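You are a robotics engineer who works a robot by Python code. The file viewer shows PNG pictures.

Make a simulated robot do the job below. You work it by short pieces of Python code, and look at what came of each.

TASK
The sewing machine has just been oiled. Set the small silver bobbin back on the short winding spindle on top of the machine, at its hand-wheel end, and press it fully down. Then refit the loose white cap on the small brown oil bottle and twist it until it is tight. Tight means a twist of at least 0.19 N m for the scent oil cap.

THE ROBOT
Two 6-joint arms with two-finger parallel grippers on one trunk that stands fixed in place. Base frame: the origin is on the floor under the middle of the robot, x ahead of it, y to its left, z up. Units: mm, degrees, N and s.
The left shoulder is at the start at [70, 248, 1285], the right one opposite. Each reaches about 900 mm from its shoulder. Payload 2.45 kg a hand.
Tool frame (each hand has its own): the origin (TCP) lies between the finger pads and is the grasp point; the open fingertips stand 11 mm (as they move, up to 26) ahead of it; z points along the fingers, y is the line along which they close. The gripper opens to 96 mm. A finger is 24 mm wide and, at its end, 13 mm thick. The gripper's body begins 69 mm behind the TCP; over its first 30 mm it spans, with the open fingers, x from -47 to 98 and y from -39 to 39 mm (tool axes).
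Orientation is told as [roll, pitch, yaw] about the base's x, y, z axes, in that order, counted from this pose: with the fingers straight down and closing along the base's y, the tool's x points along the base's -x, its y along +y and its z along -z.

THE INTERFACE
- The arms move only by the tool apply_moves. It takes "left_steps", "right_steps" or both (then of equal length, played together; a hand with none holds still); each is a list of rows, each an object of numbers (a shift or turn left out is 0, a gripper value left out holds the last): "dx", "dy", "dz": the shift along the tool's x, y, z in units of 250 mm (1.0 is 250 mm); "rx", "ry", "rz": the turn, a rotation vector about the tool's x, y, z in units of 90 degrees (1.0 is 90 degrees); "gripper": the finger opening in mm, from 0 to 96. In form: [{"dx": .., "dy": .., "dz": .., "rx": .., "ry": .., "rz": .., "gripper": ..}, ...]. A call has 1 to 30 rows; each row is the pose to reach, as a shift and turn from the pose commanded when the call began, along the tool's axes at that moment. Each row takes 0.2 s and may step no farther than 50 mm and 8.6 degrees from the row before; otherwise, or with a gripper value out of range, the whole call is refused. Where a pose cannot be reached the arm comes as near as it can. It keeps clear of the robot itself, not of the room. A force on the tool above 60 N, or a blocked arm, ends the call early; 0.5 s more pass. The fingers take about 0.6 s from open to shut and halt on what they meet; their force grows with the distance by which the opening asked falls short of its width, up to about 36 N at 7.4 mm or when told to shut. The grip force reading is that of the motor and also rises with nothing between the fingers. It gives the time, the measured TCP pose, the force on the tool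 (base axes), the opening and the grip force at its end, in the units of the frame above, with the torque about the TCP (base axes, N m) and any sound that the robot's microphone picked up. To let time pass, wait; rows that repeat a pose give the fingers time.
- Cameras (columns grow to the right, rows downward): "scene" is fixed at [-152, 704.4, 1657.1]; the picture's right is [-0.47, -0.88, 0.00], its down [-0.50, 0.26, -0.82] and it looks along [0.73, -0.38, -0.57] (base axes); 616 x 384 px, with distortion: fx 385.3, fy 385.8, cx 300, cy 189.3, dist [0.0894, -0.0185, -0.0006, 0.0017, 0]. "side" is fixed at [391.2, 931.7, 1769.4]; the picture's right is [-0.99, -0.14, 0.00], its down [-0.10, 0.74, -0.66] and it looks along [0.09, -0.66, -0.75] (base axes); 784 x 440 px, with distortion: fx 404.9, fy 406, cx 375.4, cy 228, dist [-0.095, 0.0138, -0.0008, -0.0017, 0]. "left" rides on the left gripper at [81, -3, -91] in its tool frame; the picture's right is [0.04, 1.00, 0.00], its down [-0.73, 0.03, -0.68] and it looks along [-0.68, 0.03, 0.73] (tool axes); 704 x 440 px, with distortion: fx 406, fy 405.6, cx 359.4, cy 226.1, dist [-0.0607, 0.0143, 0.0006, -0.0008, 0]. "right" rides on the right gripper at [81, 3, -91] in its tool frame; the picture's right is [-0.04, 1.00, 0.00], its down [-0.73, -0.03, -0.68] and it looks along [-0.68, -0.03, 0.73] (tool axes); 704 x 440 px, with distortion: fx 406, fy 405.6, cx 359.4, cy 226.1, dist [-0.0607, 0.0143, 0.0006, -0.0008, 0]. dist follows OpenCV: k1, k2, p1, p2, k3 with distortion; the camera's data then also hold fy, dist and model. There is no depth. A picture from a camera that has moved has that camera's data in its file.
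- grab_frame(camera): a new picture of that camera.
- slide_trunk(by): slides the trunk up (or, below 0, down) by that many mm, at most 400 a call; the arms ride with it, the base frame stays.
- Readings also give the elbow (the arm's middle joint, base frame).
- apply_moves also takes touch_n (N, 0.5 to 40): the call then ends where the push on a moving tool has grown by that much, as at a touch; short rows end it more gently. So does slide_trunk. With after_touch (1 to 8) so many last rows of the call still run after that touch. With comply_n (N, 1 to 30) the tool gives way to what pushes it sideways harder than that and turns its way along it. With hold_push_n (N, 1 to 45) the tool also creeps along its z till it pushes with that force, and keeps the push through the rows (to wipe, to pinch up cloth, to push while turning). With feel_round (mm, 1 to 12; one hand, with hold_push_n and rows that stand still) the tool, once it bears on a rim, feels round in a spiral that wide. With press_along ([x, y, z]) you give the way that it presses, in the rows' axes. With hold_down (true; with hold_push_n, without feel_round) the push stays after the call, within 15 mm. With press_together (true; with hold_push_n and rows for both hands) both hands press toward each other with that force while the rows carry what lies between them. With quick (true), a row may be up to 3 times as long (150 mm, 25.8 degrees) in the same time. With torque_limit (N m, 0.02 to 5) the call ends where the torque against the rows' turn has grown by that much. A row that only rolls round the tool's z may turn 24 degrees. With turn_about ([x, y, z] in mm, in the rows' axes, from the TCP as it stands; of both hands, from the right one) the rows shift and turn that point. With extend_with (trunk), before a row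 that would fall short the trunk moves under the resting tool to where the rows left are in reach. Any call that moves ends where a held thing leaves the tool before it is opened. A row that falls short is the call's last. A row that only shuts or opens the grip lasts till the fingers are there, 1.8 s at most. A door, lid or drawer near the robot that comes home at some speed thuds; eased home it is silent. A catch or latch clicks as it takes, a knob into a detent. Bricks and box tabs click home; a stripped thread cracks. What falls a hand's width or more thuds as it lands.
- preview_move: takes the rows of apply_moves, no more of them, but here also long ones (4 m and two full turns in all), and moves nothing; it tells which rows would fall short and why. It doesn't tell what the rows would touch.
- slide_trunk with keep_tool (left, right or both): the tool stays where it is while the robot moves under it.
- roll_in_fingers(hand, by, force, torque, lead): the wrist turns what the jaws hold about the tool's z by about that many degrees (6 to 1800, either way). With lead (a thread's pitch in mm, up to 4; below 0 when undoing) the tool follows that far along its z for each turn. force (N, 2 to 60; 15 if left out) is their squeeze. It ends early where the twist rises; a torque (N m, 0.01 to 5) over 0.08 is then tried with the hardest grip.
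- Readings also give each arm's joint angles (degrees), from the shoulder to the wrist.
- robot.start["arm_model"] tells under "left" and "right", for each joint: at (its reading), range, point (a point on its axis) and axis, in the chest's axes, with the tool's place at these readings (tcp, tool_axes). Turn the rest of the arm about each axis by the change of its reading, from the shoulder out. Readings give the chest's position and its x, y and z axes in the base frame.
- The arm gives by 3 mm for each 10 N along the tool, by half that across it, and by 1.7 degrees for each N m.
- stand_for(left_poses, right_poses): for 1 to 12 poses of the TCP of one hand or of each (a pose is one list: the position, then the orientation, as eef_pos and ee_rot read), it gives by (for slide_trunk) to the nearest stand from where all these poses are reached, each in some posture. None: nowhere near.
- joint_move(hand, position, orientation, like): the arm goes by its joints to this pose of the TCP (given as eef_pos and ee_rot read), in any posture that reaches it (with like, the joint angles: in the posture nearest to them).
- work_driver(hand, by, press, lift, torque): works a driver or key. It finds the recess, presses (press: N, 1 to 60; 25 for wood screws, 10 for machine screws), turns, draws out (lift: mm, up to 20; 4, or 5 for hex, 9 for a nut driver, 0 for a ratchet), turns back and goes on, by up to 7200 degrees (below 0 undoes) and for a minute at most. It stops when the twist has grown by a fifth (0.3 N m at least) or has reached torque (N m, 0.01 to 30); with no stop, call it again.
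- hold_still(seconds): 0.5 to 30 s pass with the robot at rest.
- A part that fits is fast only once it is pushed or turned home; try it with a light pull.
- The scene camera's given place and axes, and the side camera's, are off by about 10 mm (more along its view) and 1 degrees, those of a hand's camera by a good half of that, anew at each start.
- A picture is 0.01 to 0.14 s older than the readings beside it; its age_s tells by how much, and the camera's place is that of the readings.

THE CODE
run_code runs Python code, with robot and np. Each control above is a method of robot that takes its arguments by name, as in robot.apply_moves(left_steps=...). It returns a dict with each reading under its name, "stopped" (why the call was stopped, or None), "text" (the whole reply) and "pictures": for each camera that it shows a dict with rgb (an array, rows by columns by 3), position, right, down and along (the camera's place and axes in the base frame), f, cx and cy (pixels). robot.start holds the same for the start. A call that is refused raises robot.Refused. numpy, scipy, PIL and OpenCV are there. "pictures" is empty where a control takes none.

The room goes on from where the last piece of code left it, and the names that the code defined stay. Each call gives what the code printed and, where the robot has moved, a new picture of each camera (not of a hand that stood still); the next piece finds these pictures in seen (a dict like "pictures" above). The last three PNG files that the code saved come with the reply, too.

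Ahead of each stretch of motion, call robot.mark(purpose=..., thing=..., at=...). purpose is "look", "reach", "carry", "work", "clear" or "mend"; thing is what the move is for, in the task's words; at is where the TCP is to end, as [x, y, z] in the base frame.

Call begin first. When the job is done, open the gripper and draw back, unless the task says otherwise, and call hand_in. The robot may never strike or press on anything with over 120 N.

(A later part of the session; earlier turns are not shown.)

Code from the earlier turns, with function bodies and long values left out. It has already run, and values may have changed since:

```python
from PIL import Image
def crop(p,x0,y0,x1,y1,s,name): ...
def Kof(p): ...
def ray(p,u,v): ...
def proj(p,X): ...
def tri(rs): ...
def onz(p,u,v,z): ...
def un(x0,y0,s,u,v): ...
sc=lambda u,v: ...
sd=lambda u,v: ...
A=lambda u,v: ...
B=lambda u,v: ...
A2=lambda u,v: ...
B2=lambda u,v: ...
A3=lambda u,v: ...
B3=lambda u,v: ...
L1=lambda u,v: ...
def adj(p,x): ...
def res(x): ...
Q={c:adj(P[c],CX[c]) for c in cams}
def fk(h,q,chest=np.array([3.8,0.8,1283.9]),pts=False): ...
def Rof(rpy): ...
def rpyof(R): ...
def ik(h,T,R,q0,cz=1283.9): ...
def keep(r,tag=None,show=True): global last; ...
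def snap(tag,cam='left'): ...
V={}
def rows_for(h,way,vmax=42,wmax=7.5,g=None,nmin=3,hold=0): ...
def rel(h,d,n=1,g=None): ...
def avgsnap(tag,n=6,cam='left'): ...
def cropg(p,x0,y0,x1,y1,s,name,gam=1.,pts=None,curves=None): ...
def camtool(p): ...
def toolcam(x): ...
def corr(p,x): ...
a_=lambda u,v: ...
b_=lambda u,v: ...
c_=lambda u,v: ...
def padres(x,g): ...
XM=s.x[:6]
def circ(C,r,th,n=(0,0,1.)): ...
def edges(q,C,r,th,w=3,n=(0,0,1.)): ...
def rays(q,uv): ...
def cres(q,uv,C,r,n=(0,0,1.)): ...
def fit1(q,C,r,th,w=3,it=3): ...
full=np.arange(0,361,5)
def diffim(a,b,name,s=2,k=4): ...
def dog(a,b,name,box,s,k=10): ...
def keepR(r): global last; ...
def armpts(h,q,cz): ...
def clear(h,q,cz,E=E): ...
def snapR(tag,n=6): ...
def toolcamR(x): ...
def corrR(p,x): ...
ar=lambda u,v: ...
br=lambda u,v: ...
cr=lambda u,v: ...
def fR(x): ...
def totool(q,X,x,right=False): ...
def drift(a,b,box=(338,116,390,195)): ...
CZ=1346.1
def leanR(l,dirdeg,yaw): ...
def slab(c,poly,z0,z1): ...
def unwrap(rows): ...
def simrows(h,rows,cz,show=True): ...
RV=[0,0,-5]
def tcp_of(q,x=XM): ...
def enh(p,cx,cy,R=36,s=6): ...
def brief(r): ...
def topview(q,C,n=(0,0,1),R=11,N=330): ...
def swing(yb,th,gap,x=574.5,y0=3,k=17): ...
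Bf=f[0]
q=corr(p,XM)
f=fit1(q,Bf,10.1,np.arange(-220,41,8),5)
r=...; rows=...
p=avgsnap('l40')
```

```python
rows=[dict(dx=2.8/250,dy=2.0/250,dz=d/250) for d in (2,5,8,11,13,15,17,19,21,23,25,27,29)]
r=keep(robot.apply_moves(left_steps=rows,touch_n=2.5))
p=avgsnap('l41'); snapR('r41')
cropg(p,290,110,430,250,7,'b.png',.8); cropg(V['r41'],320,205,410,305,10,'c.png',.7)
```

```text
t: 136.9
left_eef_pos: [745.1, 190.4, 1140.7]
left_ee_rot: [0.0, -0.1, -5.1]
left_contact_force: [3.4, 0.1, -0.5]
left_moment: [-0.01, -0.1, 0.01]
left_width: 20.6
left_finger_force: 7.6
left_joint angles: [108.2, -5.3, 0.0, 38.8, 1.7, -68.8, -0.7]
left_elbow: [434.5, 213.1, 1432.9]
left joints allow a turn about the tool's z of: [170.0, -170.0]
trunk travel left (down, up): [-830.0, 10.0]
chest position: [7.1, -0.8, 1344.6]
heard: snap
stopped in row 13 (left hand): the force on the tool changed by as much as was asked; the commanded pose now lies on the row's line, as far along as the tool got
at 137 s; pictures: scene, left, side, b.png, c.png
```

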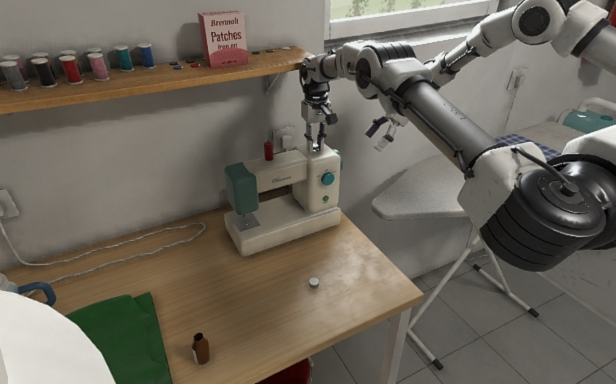

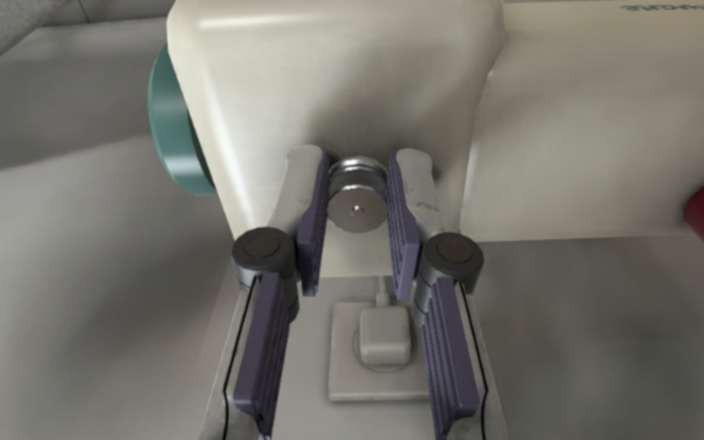

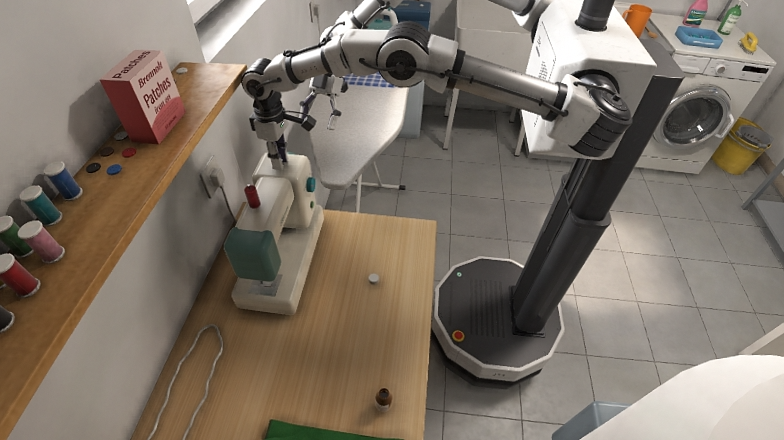

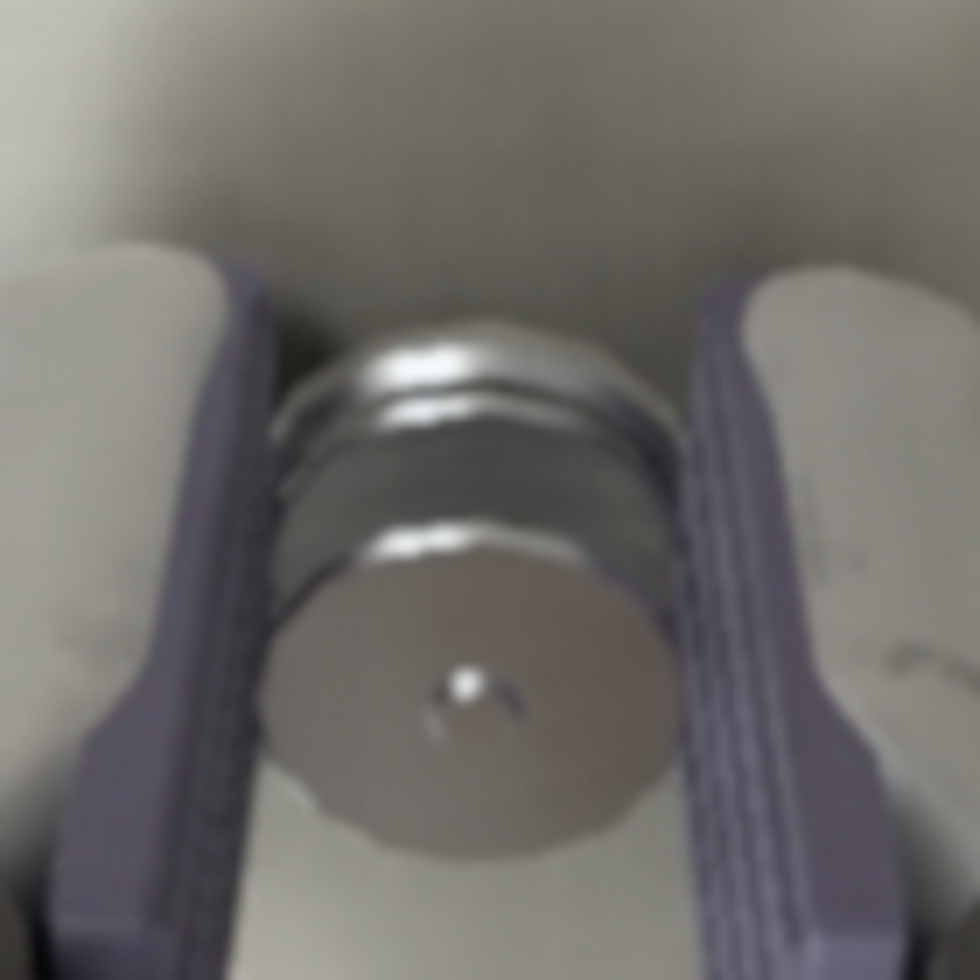

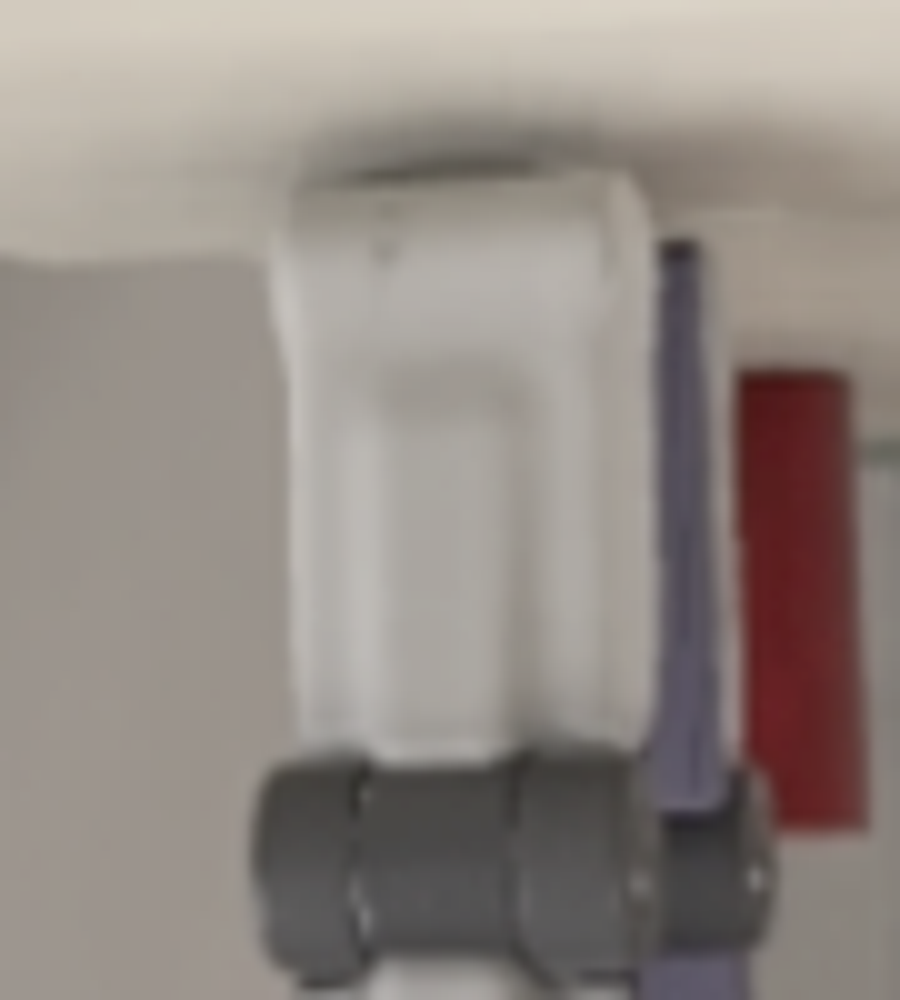

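```python
robot.mark(purpose='work',thing='small silver bobbin',at=[745.3,190.4,1140.3])
w=dict(dx=-0.6/250)
r=keep(robot.apply_moves(left_steps=[dict(w,dz=2.5/250)]+[dict(w,dz=5.5/250)]*4),show=False); brief(r)
r=keep(robot.apply_moves(left_steps=[dict(dz=-3/250)]+[dict(dz=-5.8/250)]*4),show=False); brief(r)
if r['left_mean force'][2]>-1.0:
    r=keep(robot.apply_moves(left_steps=[dict(dz=-0.6/250)]*4),show=False); brief(r)
print(r['text'])
p=avgsnap('l42'); cropg(p,290,110,430,250,7,'b.png',.8)
```

```text
137.9 [745.1, 190.3, 1140.5] [0.1, -0.5, -5.1] F [2.3, 2.4, 9.1] [3.14, 2.71, 9.56] M [0.02, -0.12, 0.02] 20.6 7.4 None None
140.0 [742.6, 188.4, 1141.8] [0.0, -0.1, -5.0] F [-1.0, -0.2, -0.4] [1.16, 0.96, 0.4] M [0.03, -0.04, 0.01] 20.6 7.3 pop None
140.8 [743.8, 189.8, 1143.2] [0.0, -0.1, -5.0] F [1.3, 0.5, -0.4] [0.85, 0.16, 0.17] M [0.0, -0.07, 0.0] 20.6 7.4 None None
t: 140.8
left_eef_pos: [743.8, 189.8, 1143.2]
left_ee_rot: [0.0, -0.1, -5.0]
left_contact_force: [1.3, 0.5, -0.4]
left_mean force: [0.85, 0.16, 0.17]
left_moment: [0.0, -0.07, 0.0]
left_width: 20.6
left_finger_force: 7.4
left_joint angles: [108.5, -5.4, 0.0, 39.3, 1.7, -68.7, -0.6]
left_elbow: [435.2, 213.4, 1436.3]
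right_eef_pos: [690.5, 14.4, 1136.3]
right_ee_rot: [0.0, -38.0, 72.1]
right_contact_force: [-0.2, -0.6, -0.3]
right_mean force: [-0.08, -0.23, -0.05]
right_moment: [-0.02, -0.04, 0.03]
right_width: 79.6
right_finger_force: 0.1
right_joint angles: [119.2, -16.4, 0.0, 72.4, -113.6, 43.0, 73.7]
right_elbow: [398.0, -140.5, 1492.8]
left joints allow a turn about the tool's z of: [170.0, -170.0]
trunk travel left (down, up): [-830.0, 10.0]
chest position: [6.4, 1.3, 1346.0]
chest axes: [[1.0, 0.0, -0.0055], [0.0, 1.0, -0.0005], [0.0055, 0.0005, 1.0]]
at 141 s; pictures: scene, side, b.png
```

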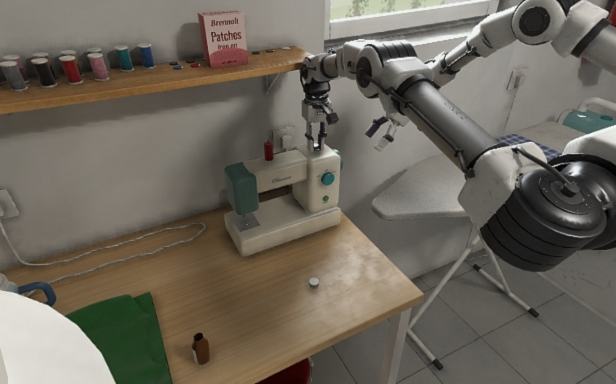

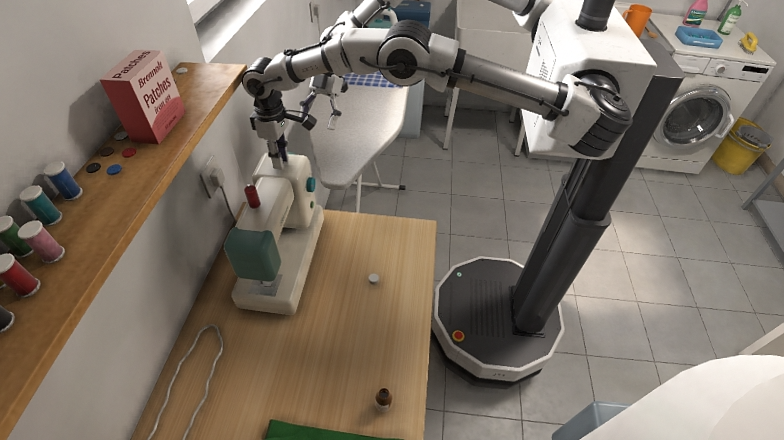

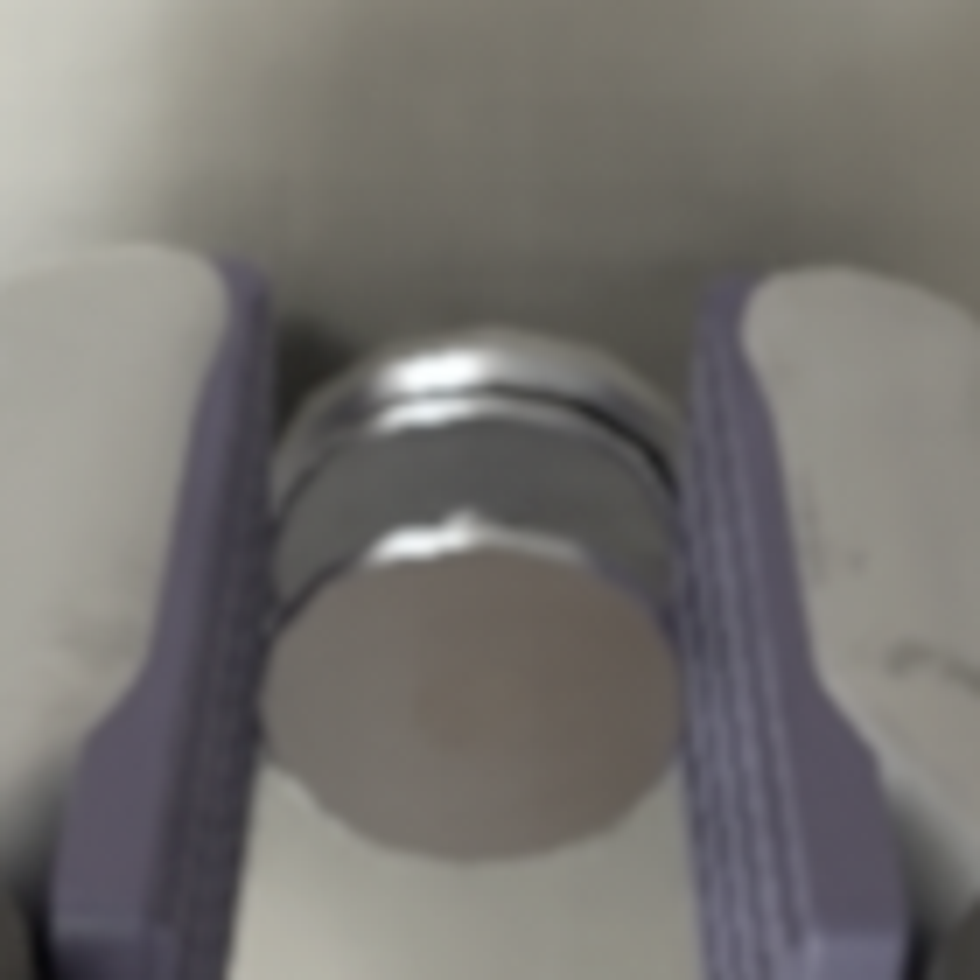

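```python
w=dict(dx=-1.6/250,dy=0.8/250)
r=keep(robot.apply_moves(left_steps=[dict(w,dz=-6/250),dict(w,dz=-15/250),dict(w,dz=-22/250)]),show=False); brief(r)
r=keep(robot.apply_moves(left_steps=[dict(dz=d/250) for d in (3,6,7)]),show=False); brief(r)
p=avgsnap('l43'); snapR('r43')
cropg(p,290,110,430,250,7,'b.png',.8); cropg(V['r43'],320,205,410,305,10,'c.png',.7)
def discfit(tag,zt):
    tq=dict(toolcam(XM),rgb=V[tag]['rgb']); return tq
print(tcp_of(corr(p,XM))[0],tcp_of(corr(V['l41'],XM))[0],tcp_of(corr(V['l42'],XM))[0])
```

```text
141.8 [745.2, 190.9, 1164.7] [-0.1, -0.1, -5.0] F [-0.4, 0.0, 0.1] None M [0.02, 0.02, 0.0] 20.6 7.3 None None
142.8 [745.8, 190.6, 1157.5] [-0.1, -0.1, -5.0] F [0.7, -0.6, -0.5] None M [0.01, -0.03, -0.01] 20.6 8.1 None None
[ 745.27  189.94 1158.18] [ 746.59  189.37 1141.67] [ 745.03  190.05 1143.32]
at 143 s; pictures: scene, left, side, b.png, c.png
```

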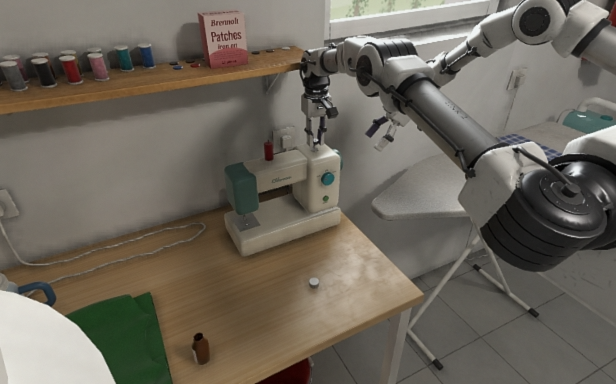

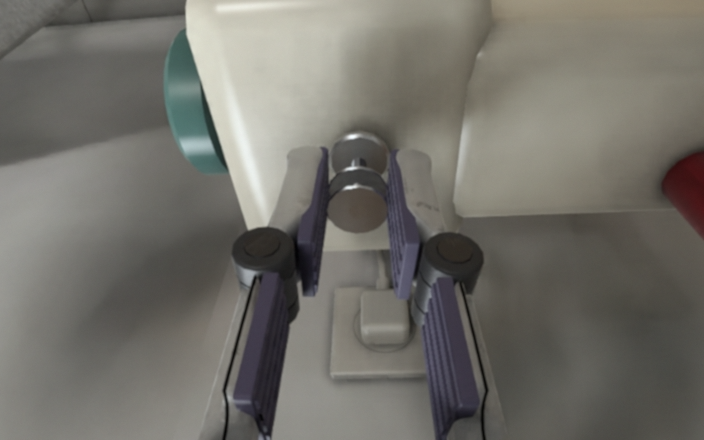

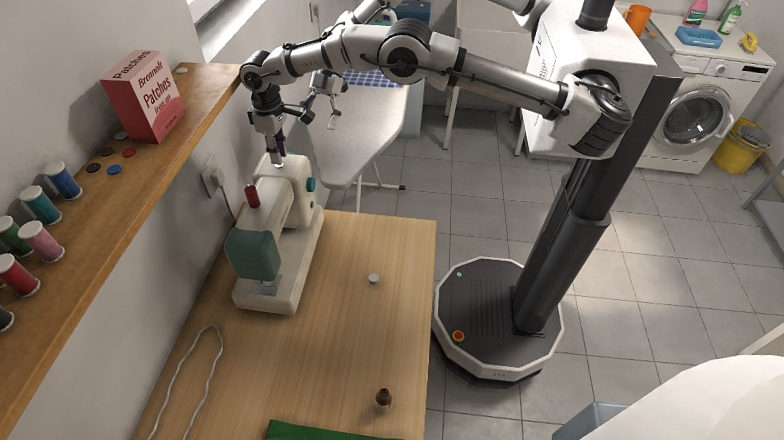

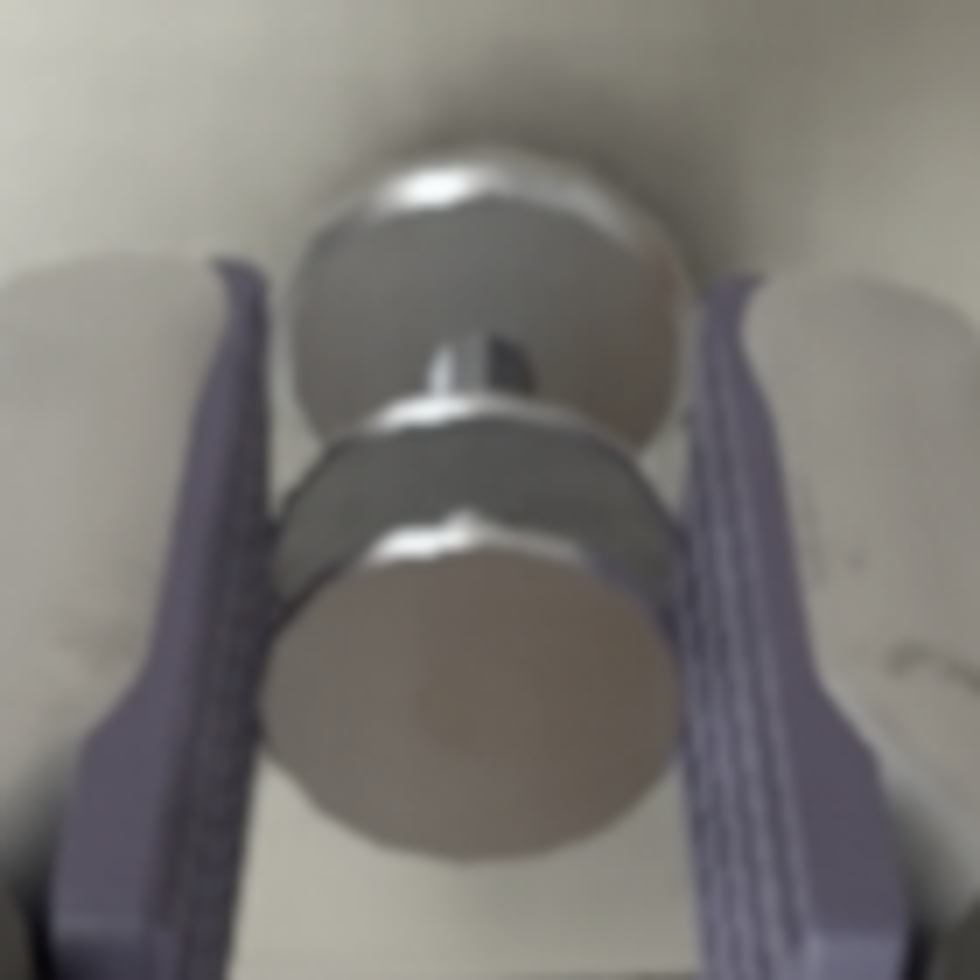

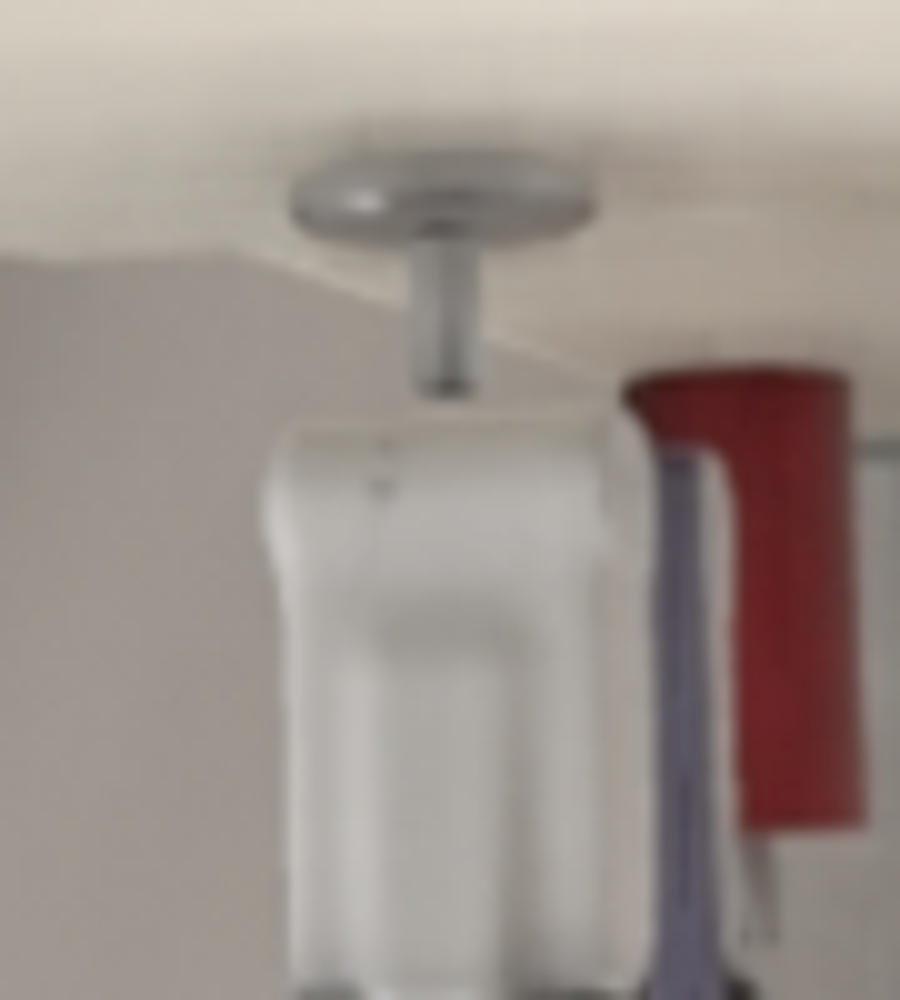

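```python
rows=[dict(dx=-0.2/250,dy=0.3/250,dz=d/250) for d in (2,4,6,8,10,12,14,16,18,19.5,21)]
r=keep(robot.apply_moves(left_steps=rows,touch_n=3),show=False); brief(r)
r=keep(robot.apply_moves(left_steps=[dict(dz=2/250)]+[dict(dz=4/250)]*4),show=False); brief(r)
p=avgsnap('l44'); snapR('r44')
cropg(p,290,110,430,250,7,'b.png',.8)
```

```text
145.2 [744.5, 190.9, 1141.4] [-0.1, -0.1, -5.0] F [1.4, -0.5, 1.2] None M [0.0, 0.0, -0.02] 20.6 7.0 None stopped in row 10 (left hand): the force on the tool changed by as much as was asked; the commanded pose now lies on the row's line, as far along as the tool got
146.3 [743.9, 190.6, 1140.7] [0.0, -0.3, -5.1] F [1.4, -0.8, 6.4] [0.54, -1.18, 5.73] M [-0.02, -0.01, 0.0] 20.6 7.3 snap None
at 146 s; pictures: scene, left, side, b.png
```

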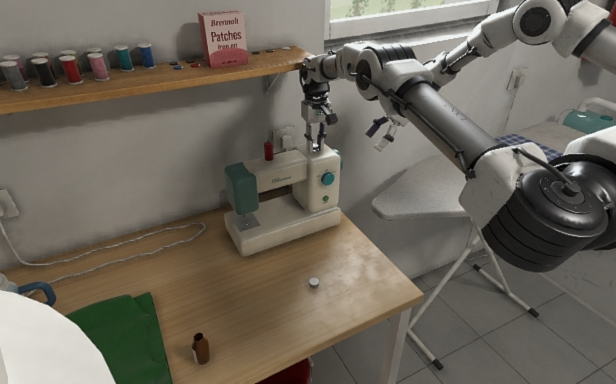

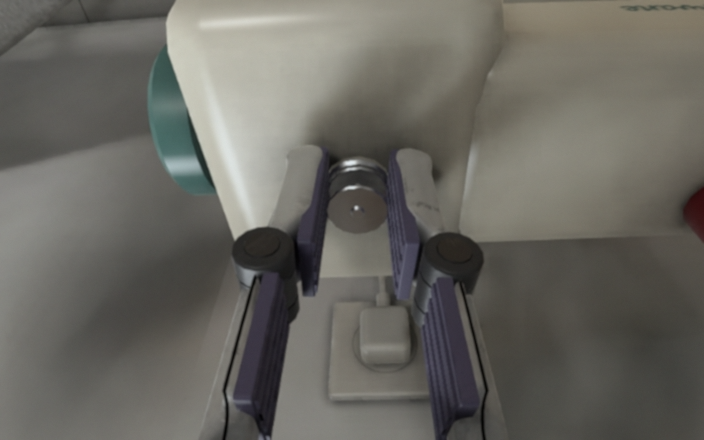

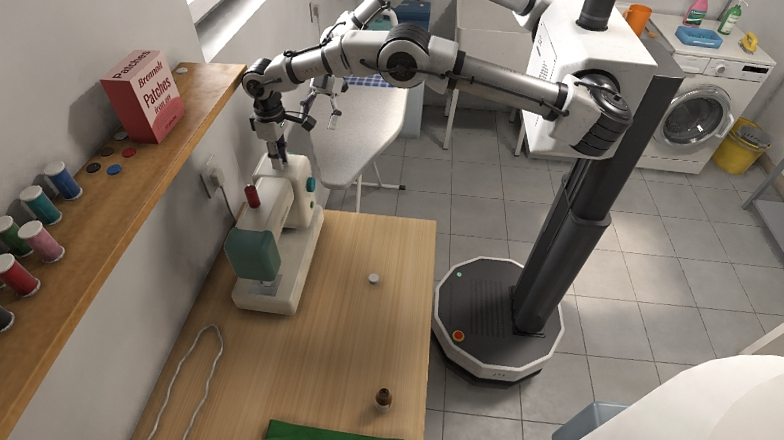

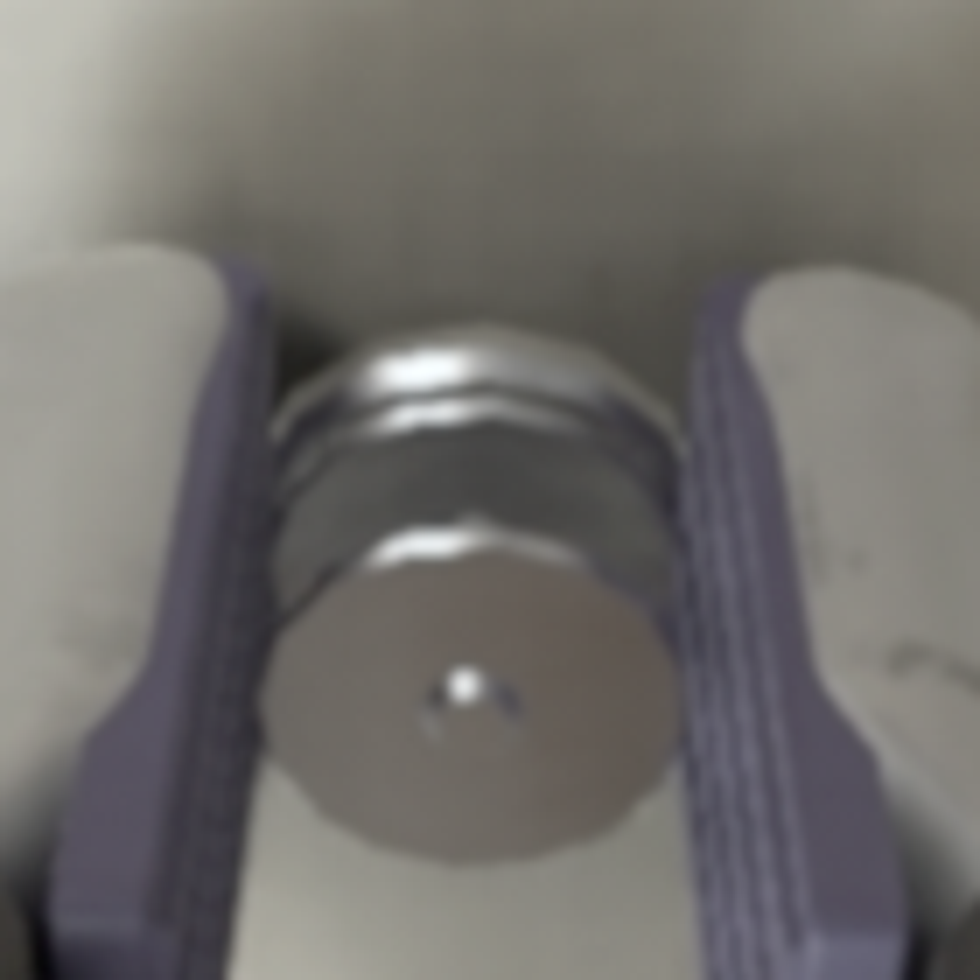

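```python
w=dict(dy=-0.15/250)
r=keep(robot.apply_moves(left_steps=[dict(w,dz=-1/250),dict(w,dz=-1.8/250)]+[dict(w,dz=-2.4/250)]*4),show=False); brief(r)
for i in range(4):
    fz=r['left_mean force'][2]
    if fz<-0.5 or r.get('heard'): break
    d=float(np.clip((fz+0.8)*0.35,0.3,1.0))
    r=keep(robot.apply_moves(left_steps=[dict(dz=-d/500)]+[dict(dz=-d/250)]*4),show=False); brief(r)
p=avgsnap('l45'); cropg(p,290,110,430,250,7,'b.png',.8)
```

```text
147.6 [744.0, 190.6, 1140.7] [0.0, -0.1, -5.2] F [1.0, -2.6, -0.1] [0.29, -2.25, 0.52] M [-0.04, -0.01, -0.03] 20.6 6.7 None None
148.7 [744.0, 190.7, 1140.8] [-0.1, 0.0, -5.2] F [-0.3, -4.1, -0.3] [-0.29, -3.75, -0.31] M [-0.14, -0.01, -0.03] 20.6 7.7 None None
149.8 [744.1, 190.7, 1140.8] [-0.1, 0.0, -5.2] F [-2.4, -3.1, 2.6] [-1.97, -3.75, 2.11] M [-0.12, 0.05, 0.0] 20.6 7.7 None None
150.9 [744.1, 190.6, 1140.8] [-0.1, 0.1, -5.1] F [-2.3, -2.2, -1.5] [-2.07, -1.78, -1.53] M [-0.04, 0.03, -0.01] 20.6 7.7 None None
at 151 s; pictures: scene, side, b.png
```

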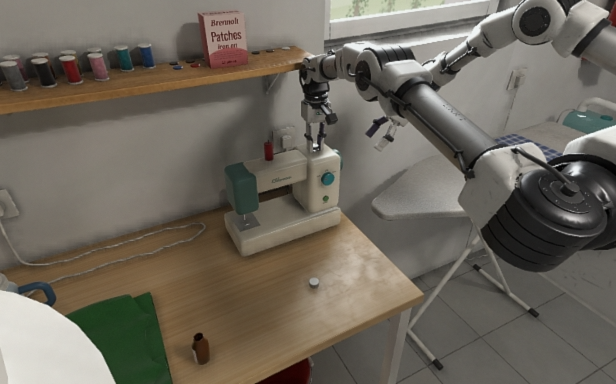

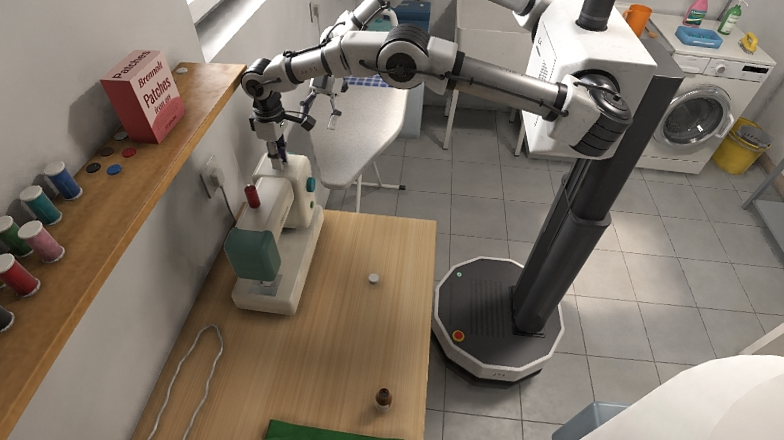

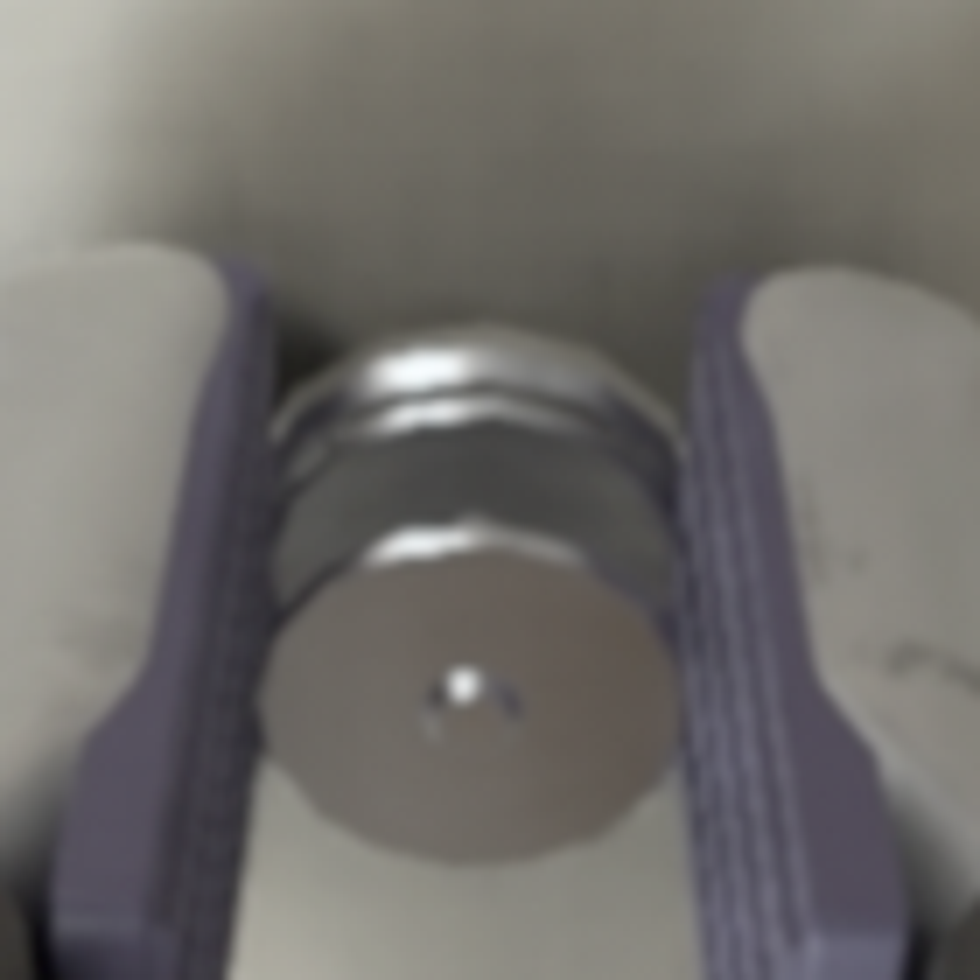

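```python
robot.mark(purpose='clear',thing='small silver bobbin',at=[744,191,1168])
r=keep(robot.apply_moves(left_steps=[dict(gripper=34),dict(dz=-6/250),dict(dz=-22/250)]),show=False); brief(r)
p=avgsnap('l46'); snapR('r46'); cropg(p,320,115,400,210,9,'a.png',.8); cropg(V['r46'],320,205,410,305,10,'b.png',.7)
if not r.get('heard'):
    robot.mark(purpose='reach',thing='loose white cap',at=[490,331,888])
    rows=rows_for('left',[([660,215,1180],[0,0,0]),([560,290,1090],[0,0,30]),([495,328,960],[0,0,65]),([490,331,912],[0,0,70])],vmax=34,wmax=7,g=42)
    simrows('left',rows,CZ); print(robot.preview_move(left_steps=rows)['text'])
for cz in (1346,1250,1150):
    q,e=ik('left',np.array([421,656,965]),Rof([0,0,180]),[130,60,0,84,-60,-45,150],cz); o=fk('left',q,np.array([3.8,0,cz]),True)[2]
    print(cz,q,e,o[3],proj(Q['scene'],o[3]),proj(Q['side'],o[3]))
```

```text
152.2 [744.8, 192.1, 1165.7] [-0.1, 0.2, -5.1] F [-0.7, -0.1, 0.4] None M [0.03, -0.01, 0.0] 34.0 0.1 None None
[ 735.  194. 1169.] [110.  -5.   0.  38.   2. -72.  -1.] 0.0 313 284 31
[ 712.  199. 1176.] [116.  -5.   0.  52.   2. -65.   0.] 0.0 320 291 38
[ 680.  208. 1179.] [123.  -4.   0.  65.   3. -58.   1.] 0.0 328 294 41
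[ 653.  218. 1179.] [127.  -4.   0.  74.   3. -53.   3.] 0.0 334 294 41
[ 628.  234. 1169.] [130.  -2.   0.  82.   2. -48.   9.] 0.0 334 284 38
[ 605.  252. 1149.] [130.   0.   0.  89.  -0. -42.  15.] 0.0 331 264 43
[ 584.  270. 1124.] [130.   3.   0.  94.  -3. -36.  22.] 0.0 329 239 53
[ 566.  286. 1099.] [129.   6.   0.  98.  -7. -31.  29.] 0.0 327 214 56
[ 550.  296. 1076.] [127.   8.   0. 101. -11. -26.  38.] 0.0 326 191 64
[ 534.  306. 1053.] [125.  10.   0. 104. -15. -22.  47.] 0.0 327 168 71
[ 519.  314. 1028.] [123.  12.   0. 105. -21. -18.  58.] 0.0 328 143 85
[ 507.  321. 1002.] [120.  13.   0. 106. -27. -15.  69.] 0.0 330 117 99
[498. 326. 974.] [116.  14.   0. 106. -32. -12.  81.] 0.0 319 89 110
[493. 329. 945.] [112.  14.   0. 104. -36.  -9.  90.] 0.0 303 60 118
[491. 331. 922.] [108.  14.   0. 102. -37.  -7.  93.] 0.0 294 37 120
[490. 331. 912.] [107.  14.   0. 101. -37.  -7.  94.] 0.0 290 27 120
every row is in reach
1346 [121.24  62.82   0.    80.53 -51.04 -36.65 165.81] 0.0 [ 231.66  582.48 1409.59] [[243.64 181.26]] [[545.93 220.68]]
1250 [144.76  71.39   0.    84.39 -66.39 -57.69 172.  ] 6.8 [ 163.27  604.34 1330.87] [[252.86 273.16]] [[580.53 277.35]]
1150 [162.28  72.93   0.    84.26 -69.5  -75.63 172.  ] 11.9 [ 131.82  607.42 1246.39] [[265.31 342.75]] [[580.47 313.18]]
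at 152 s; pictures: scene, left, side, a.png, b.png
```

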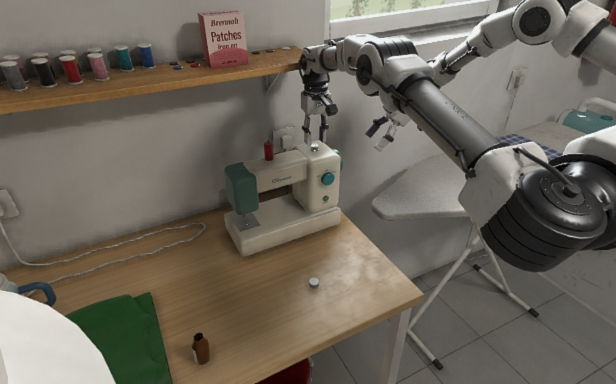

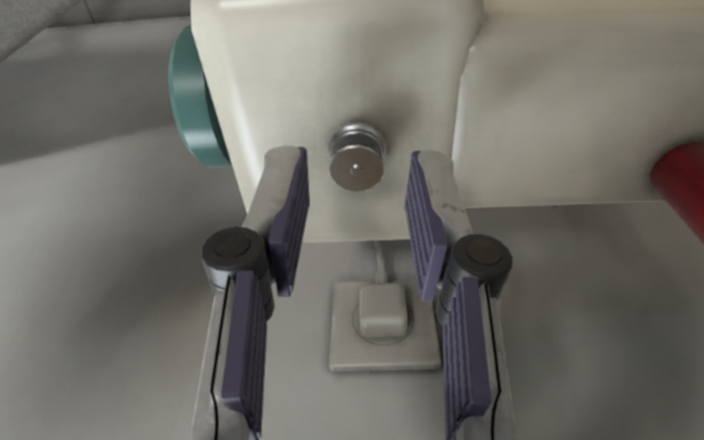

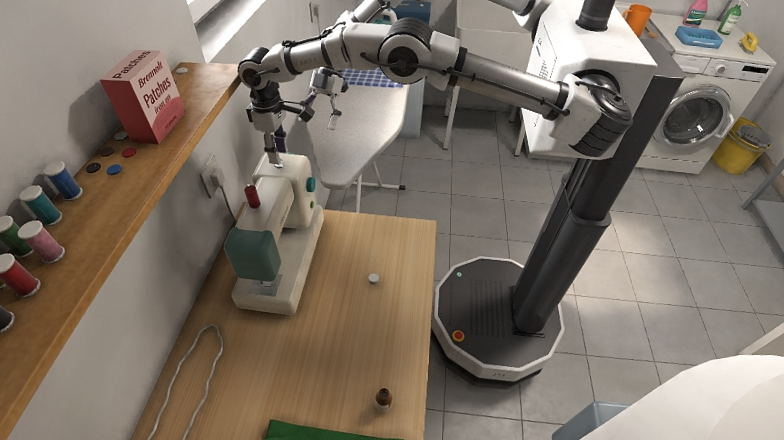

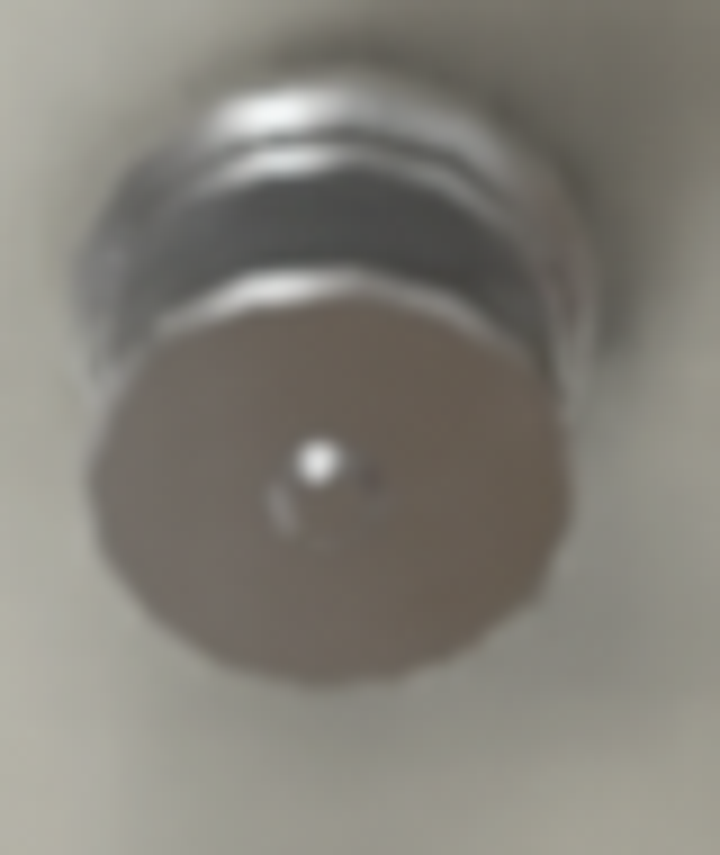

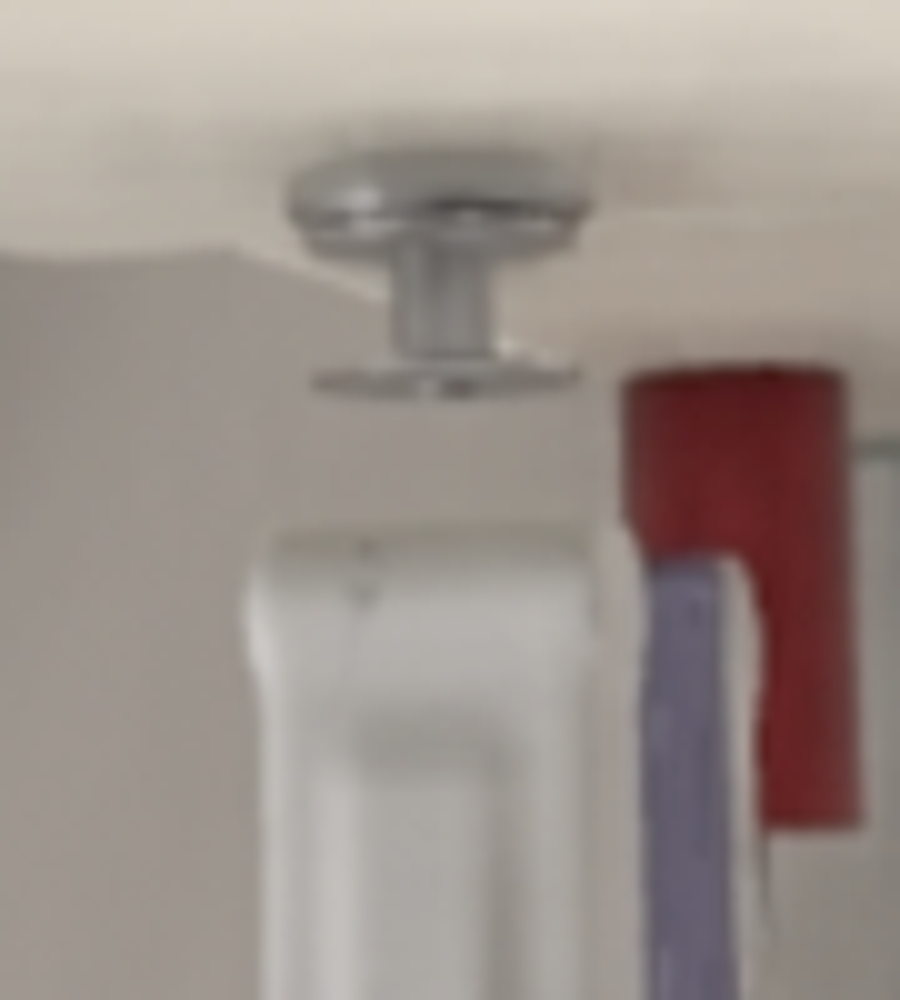

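```python
rows=rows_for('left',[([660,215,1176],[0,0,0]),([560,290,1120],[0,0,40]),([490.5,331,1045],[0,0,75])],vmax=36,wmax=7.5,g=42)
r=keep(robot.apply_moves(left_steps=rows),show=False); brief(r)
if not r['stopped']:
    r=keep(robot.slide_trunk(by=-130)); print(r['right_eef_pos'])
CZ=r['chest position'][2]
p=avgsnap('l47'); q=corr(p,XM)
for z in (872,873,874):
    f=fit1(q,[490.5,331,z],13.4,full,6); print(f[0],f[1],f[3],totool(q,f[0],XM))
cropg(p,290,80,430,220,6,'b.png',.8,curves=[proj(q,circ(f[0]-[0,0,h],f[1],full)) for h in (0,15)])
```

```text
155.7 [490.6, 330.3, 1042.6] [-0.1, -0.1, 75.1] F [-0.6, 0.1, 0.3] None M [-0.03, -0.02, 0.02] 42.0 0.1 None None
t: 157.8
left_eef_pos: [490.5, 328.5, 912.3]
left_ee_rot: [-0.1, -0.1, 75.0]
left_contact_force: [0.4, -0.5, 0.0]
left_moment: [0.01, -0.04, -0.02]
left_width: 42.0
left_finger_force: 0.1
left_joint angles: [127.9, 16.4, 0.0, 113.4, -38.6, -16.3, 99.3]
left_elbow: [373.0, 356.2, 1412.4]
trunk travel left (down, up): [-700.0, 140.0]
chest position: [5.3, 1.8, 1216.6]
[690.3, 15.6, 1007.0]
[491.93 332.04 872.  ] 13.368415124804123 0.1844077709191921 [-3.08  0.13 41.8 ]
[491.78 331.4  873.  ] 13.265921962979265 0.1827089932640036 [-2.42  0.12 40.8 ]
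[491.62 330.75 874.  ] 13.16143355005074 0.18183964515893863 [-1.76  0.1  39.8 ]
at 158 s; pictures: scene, right, left, side, b.png
```

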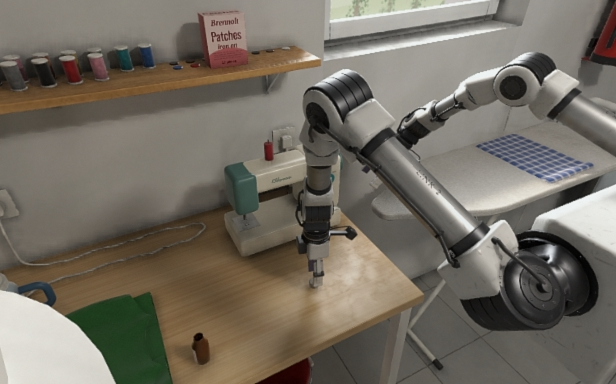

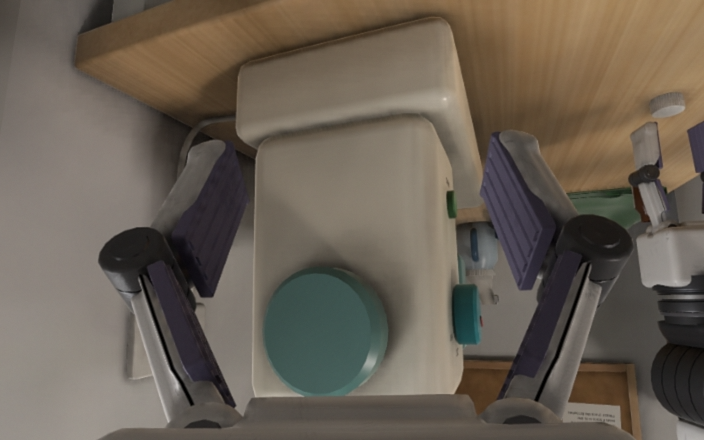

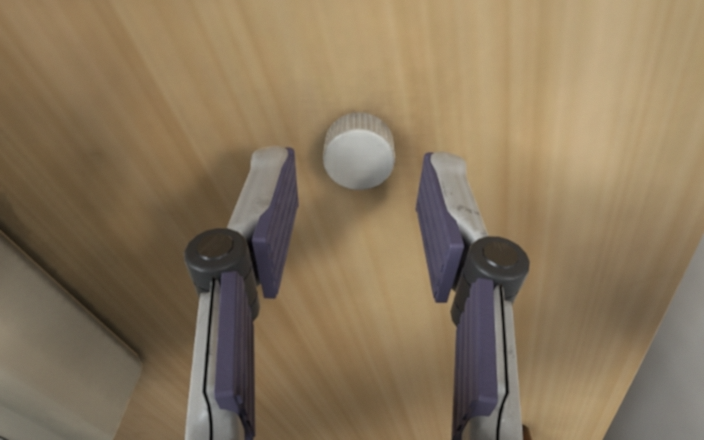

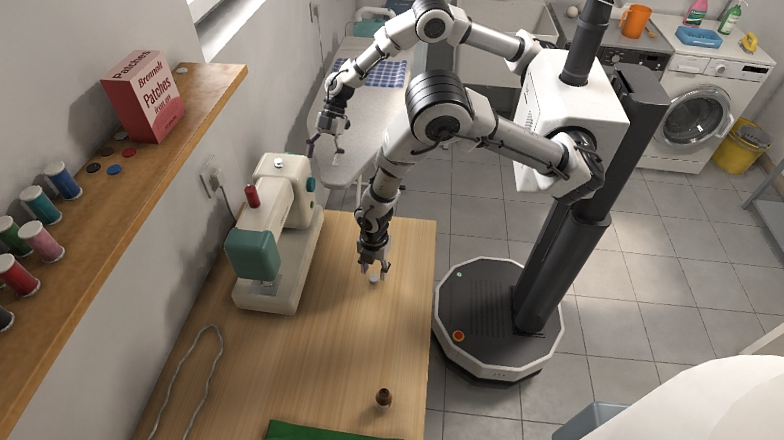

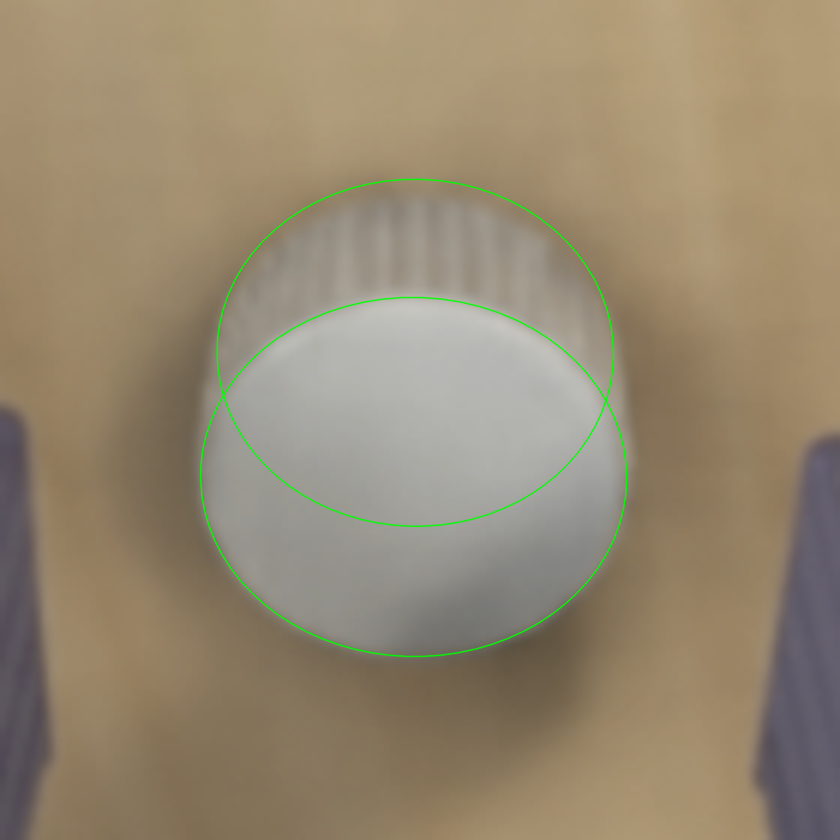

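```python
w=dict(dx=-2.8/250,dy=0.1/250)
r=keep(robot.apply_moves(left_steps=[dict(w,dz=d/250,gripper=34) for d in (6,14,21,25)]),show=False); brief(r)
p=avgsnap('l48'); q=corr(p,XM)
f=fit1(q,[491.9,332,872],13.4,full,6); print(f[0],f[1],f[3],totool(q,f[0],XM))
cropg(p,290,110,430,250,6,'b.png',.8,curves=[proj(q,circ(f[0]-[0,0,h],f[1],full)) for h in (0,13)])
```

```text
159.7 [492.3, 331.8, 887.3] [0.0, 0.0, 75.0] F [-0.1, -0.1, -0.5] None M [0.02, -0.02, 0.0] 34.2 0.1 None None
[490.93 330.33 872.  ] 13.200881307280836 0.11630583480431399 [ 0.62  0.8  15.33]
at 160 s; pictures: scene, left, side, b.png
```

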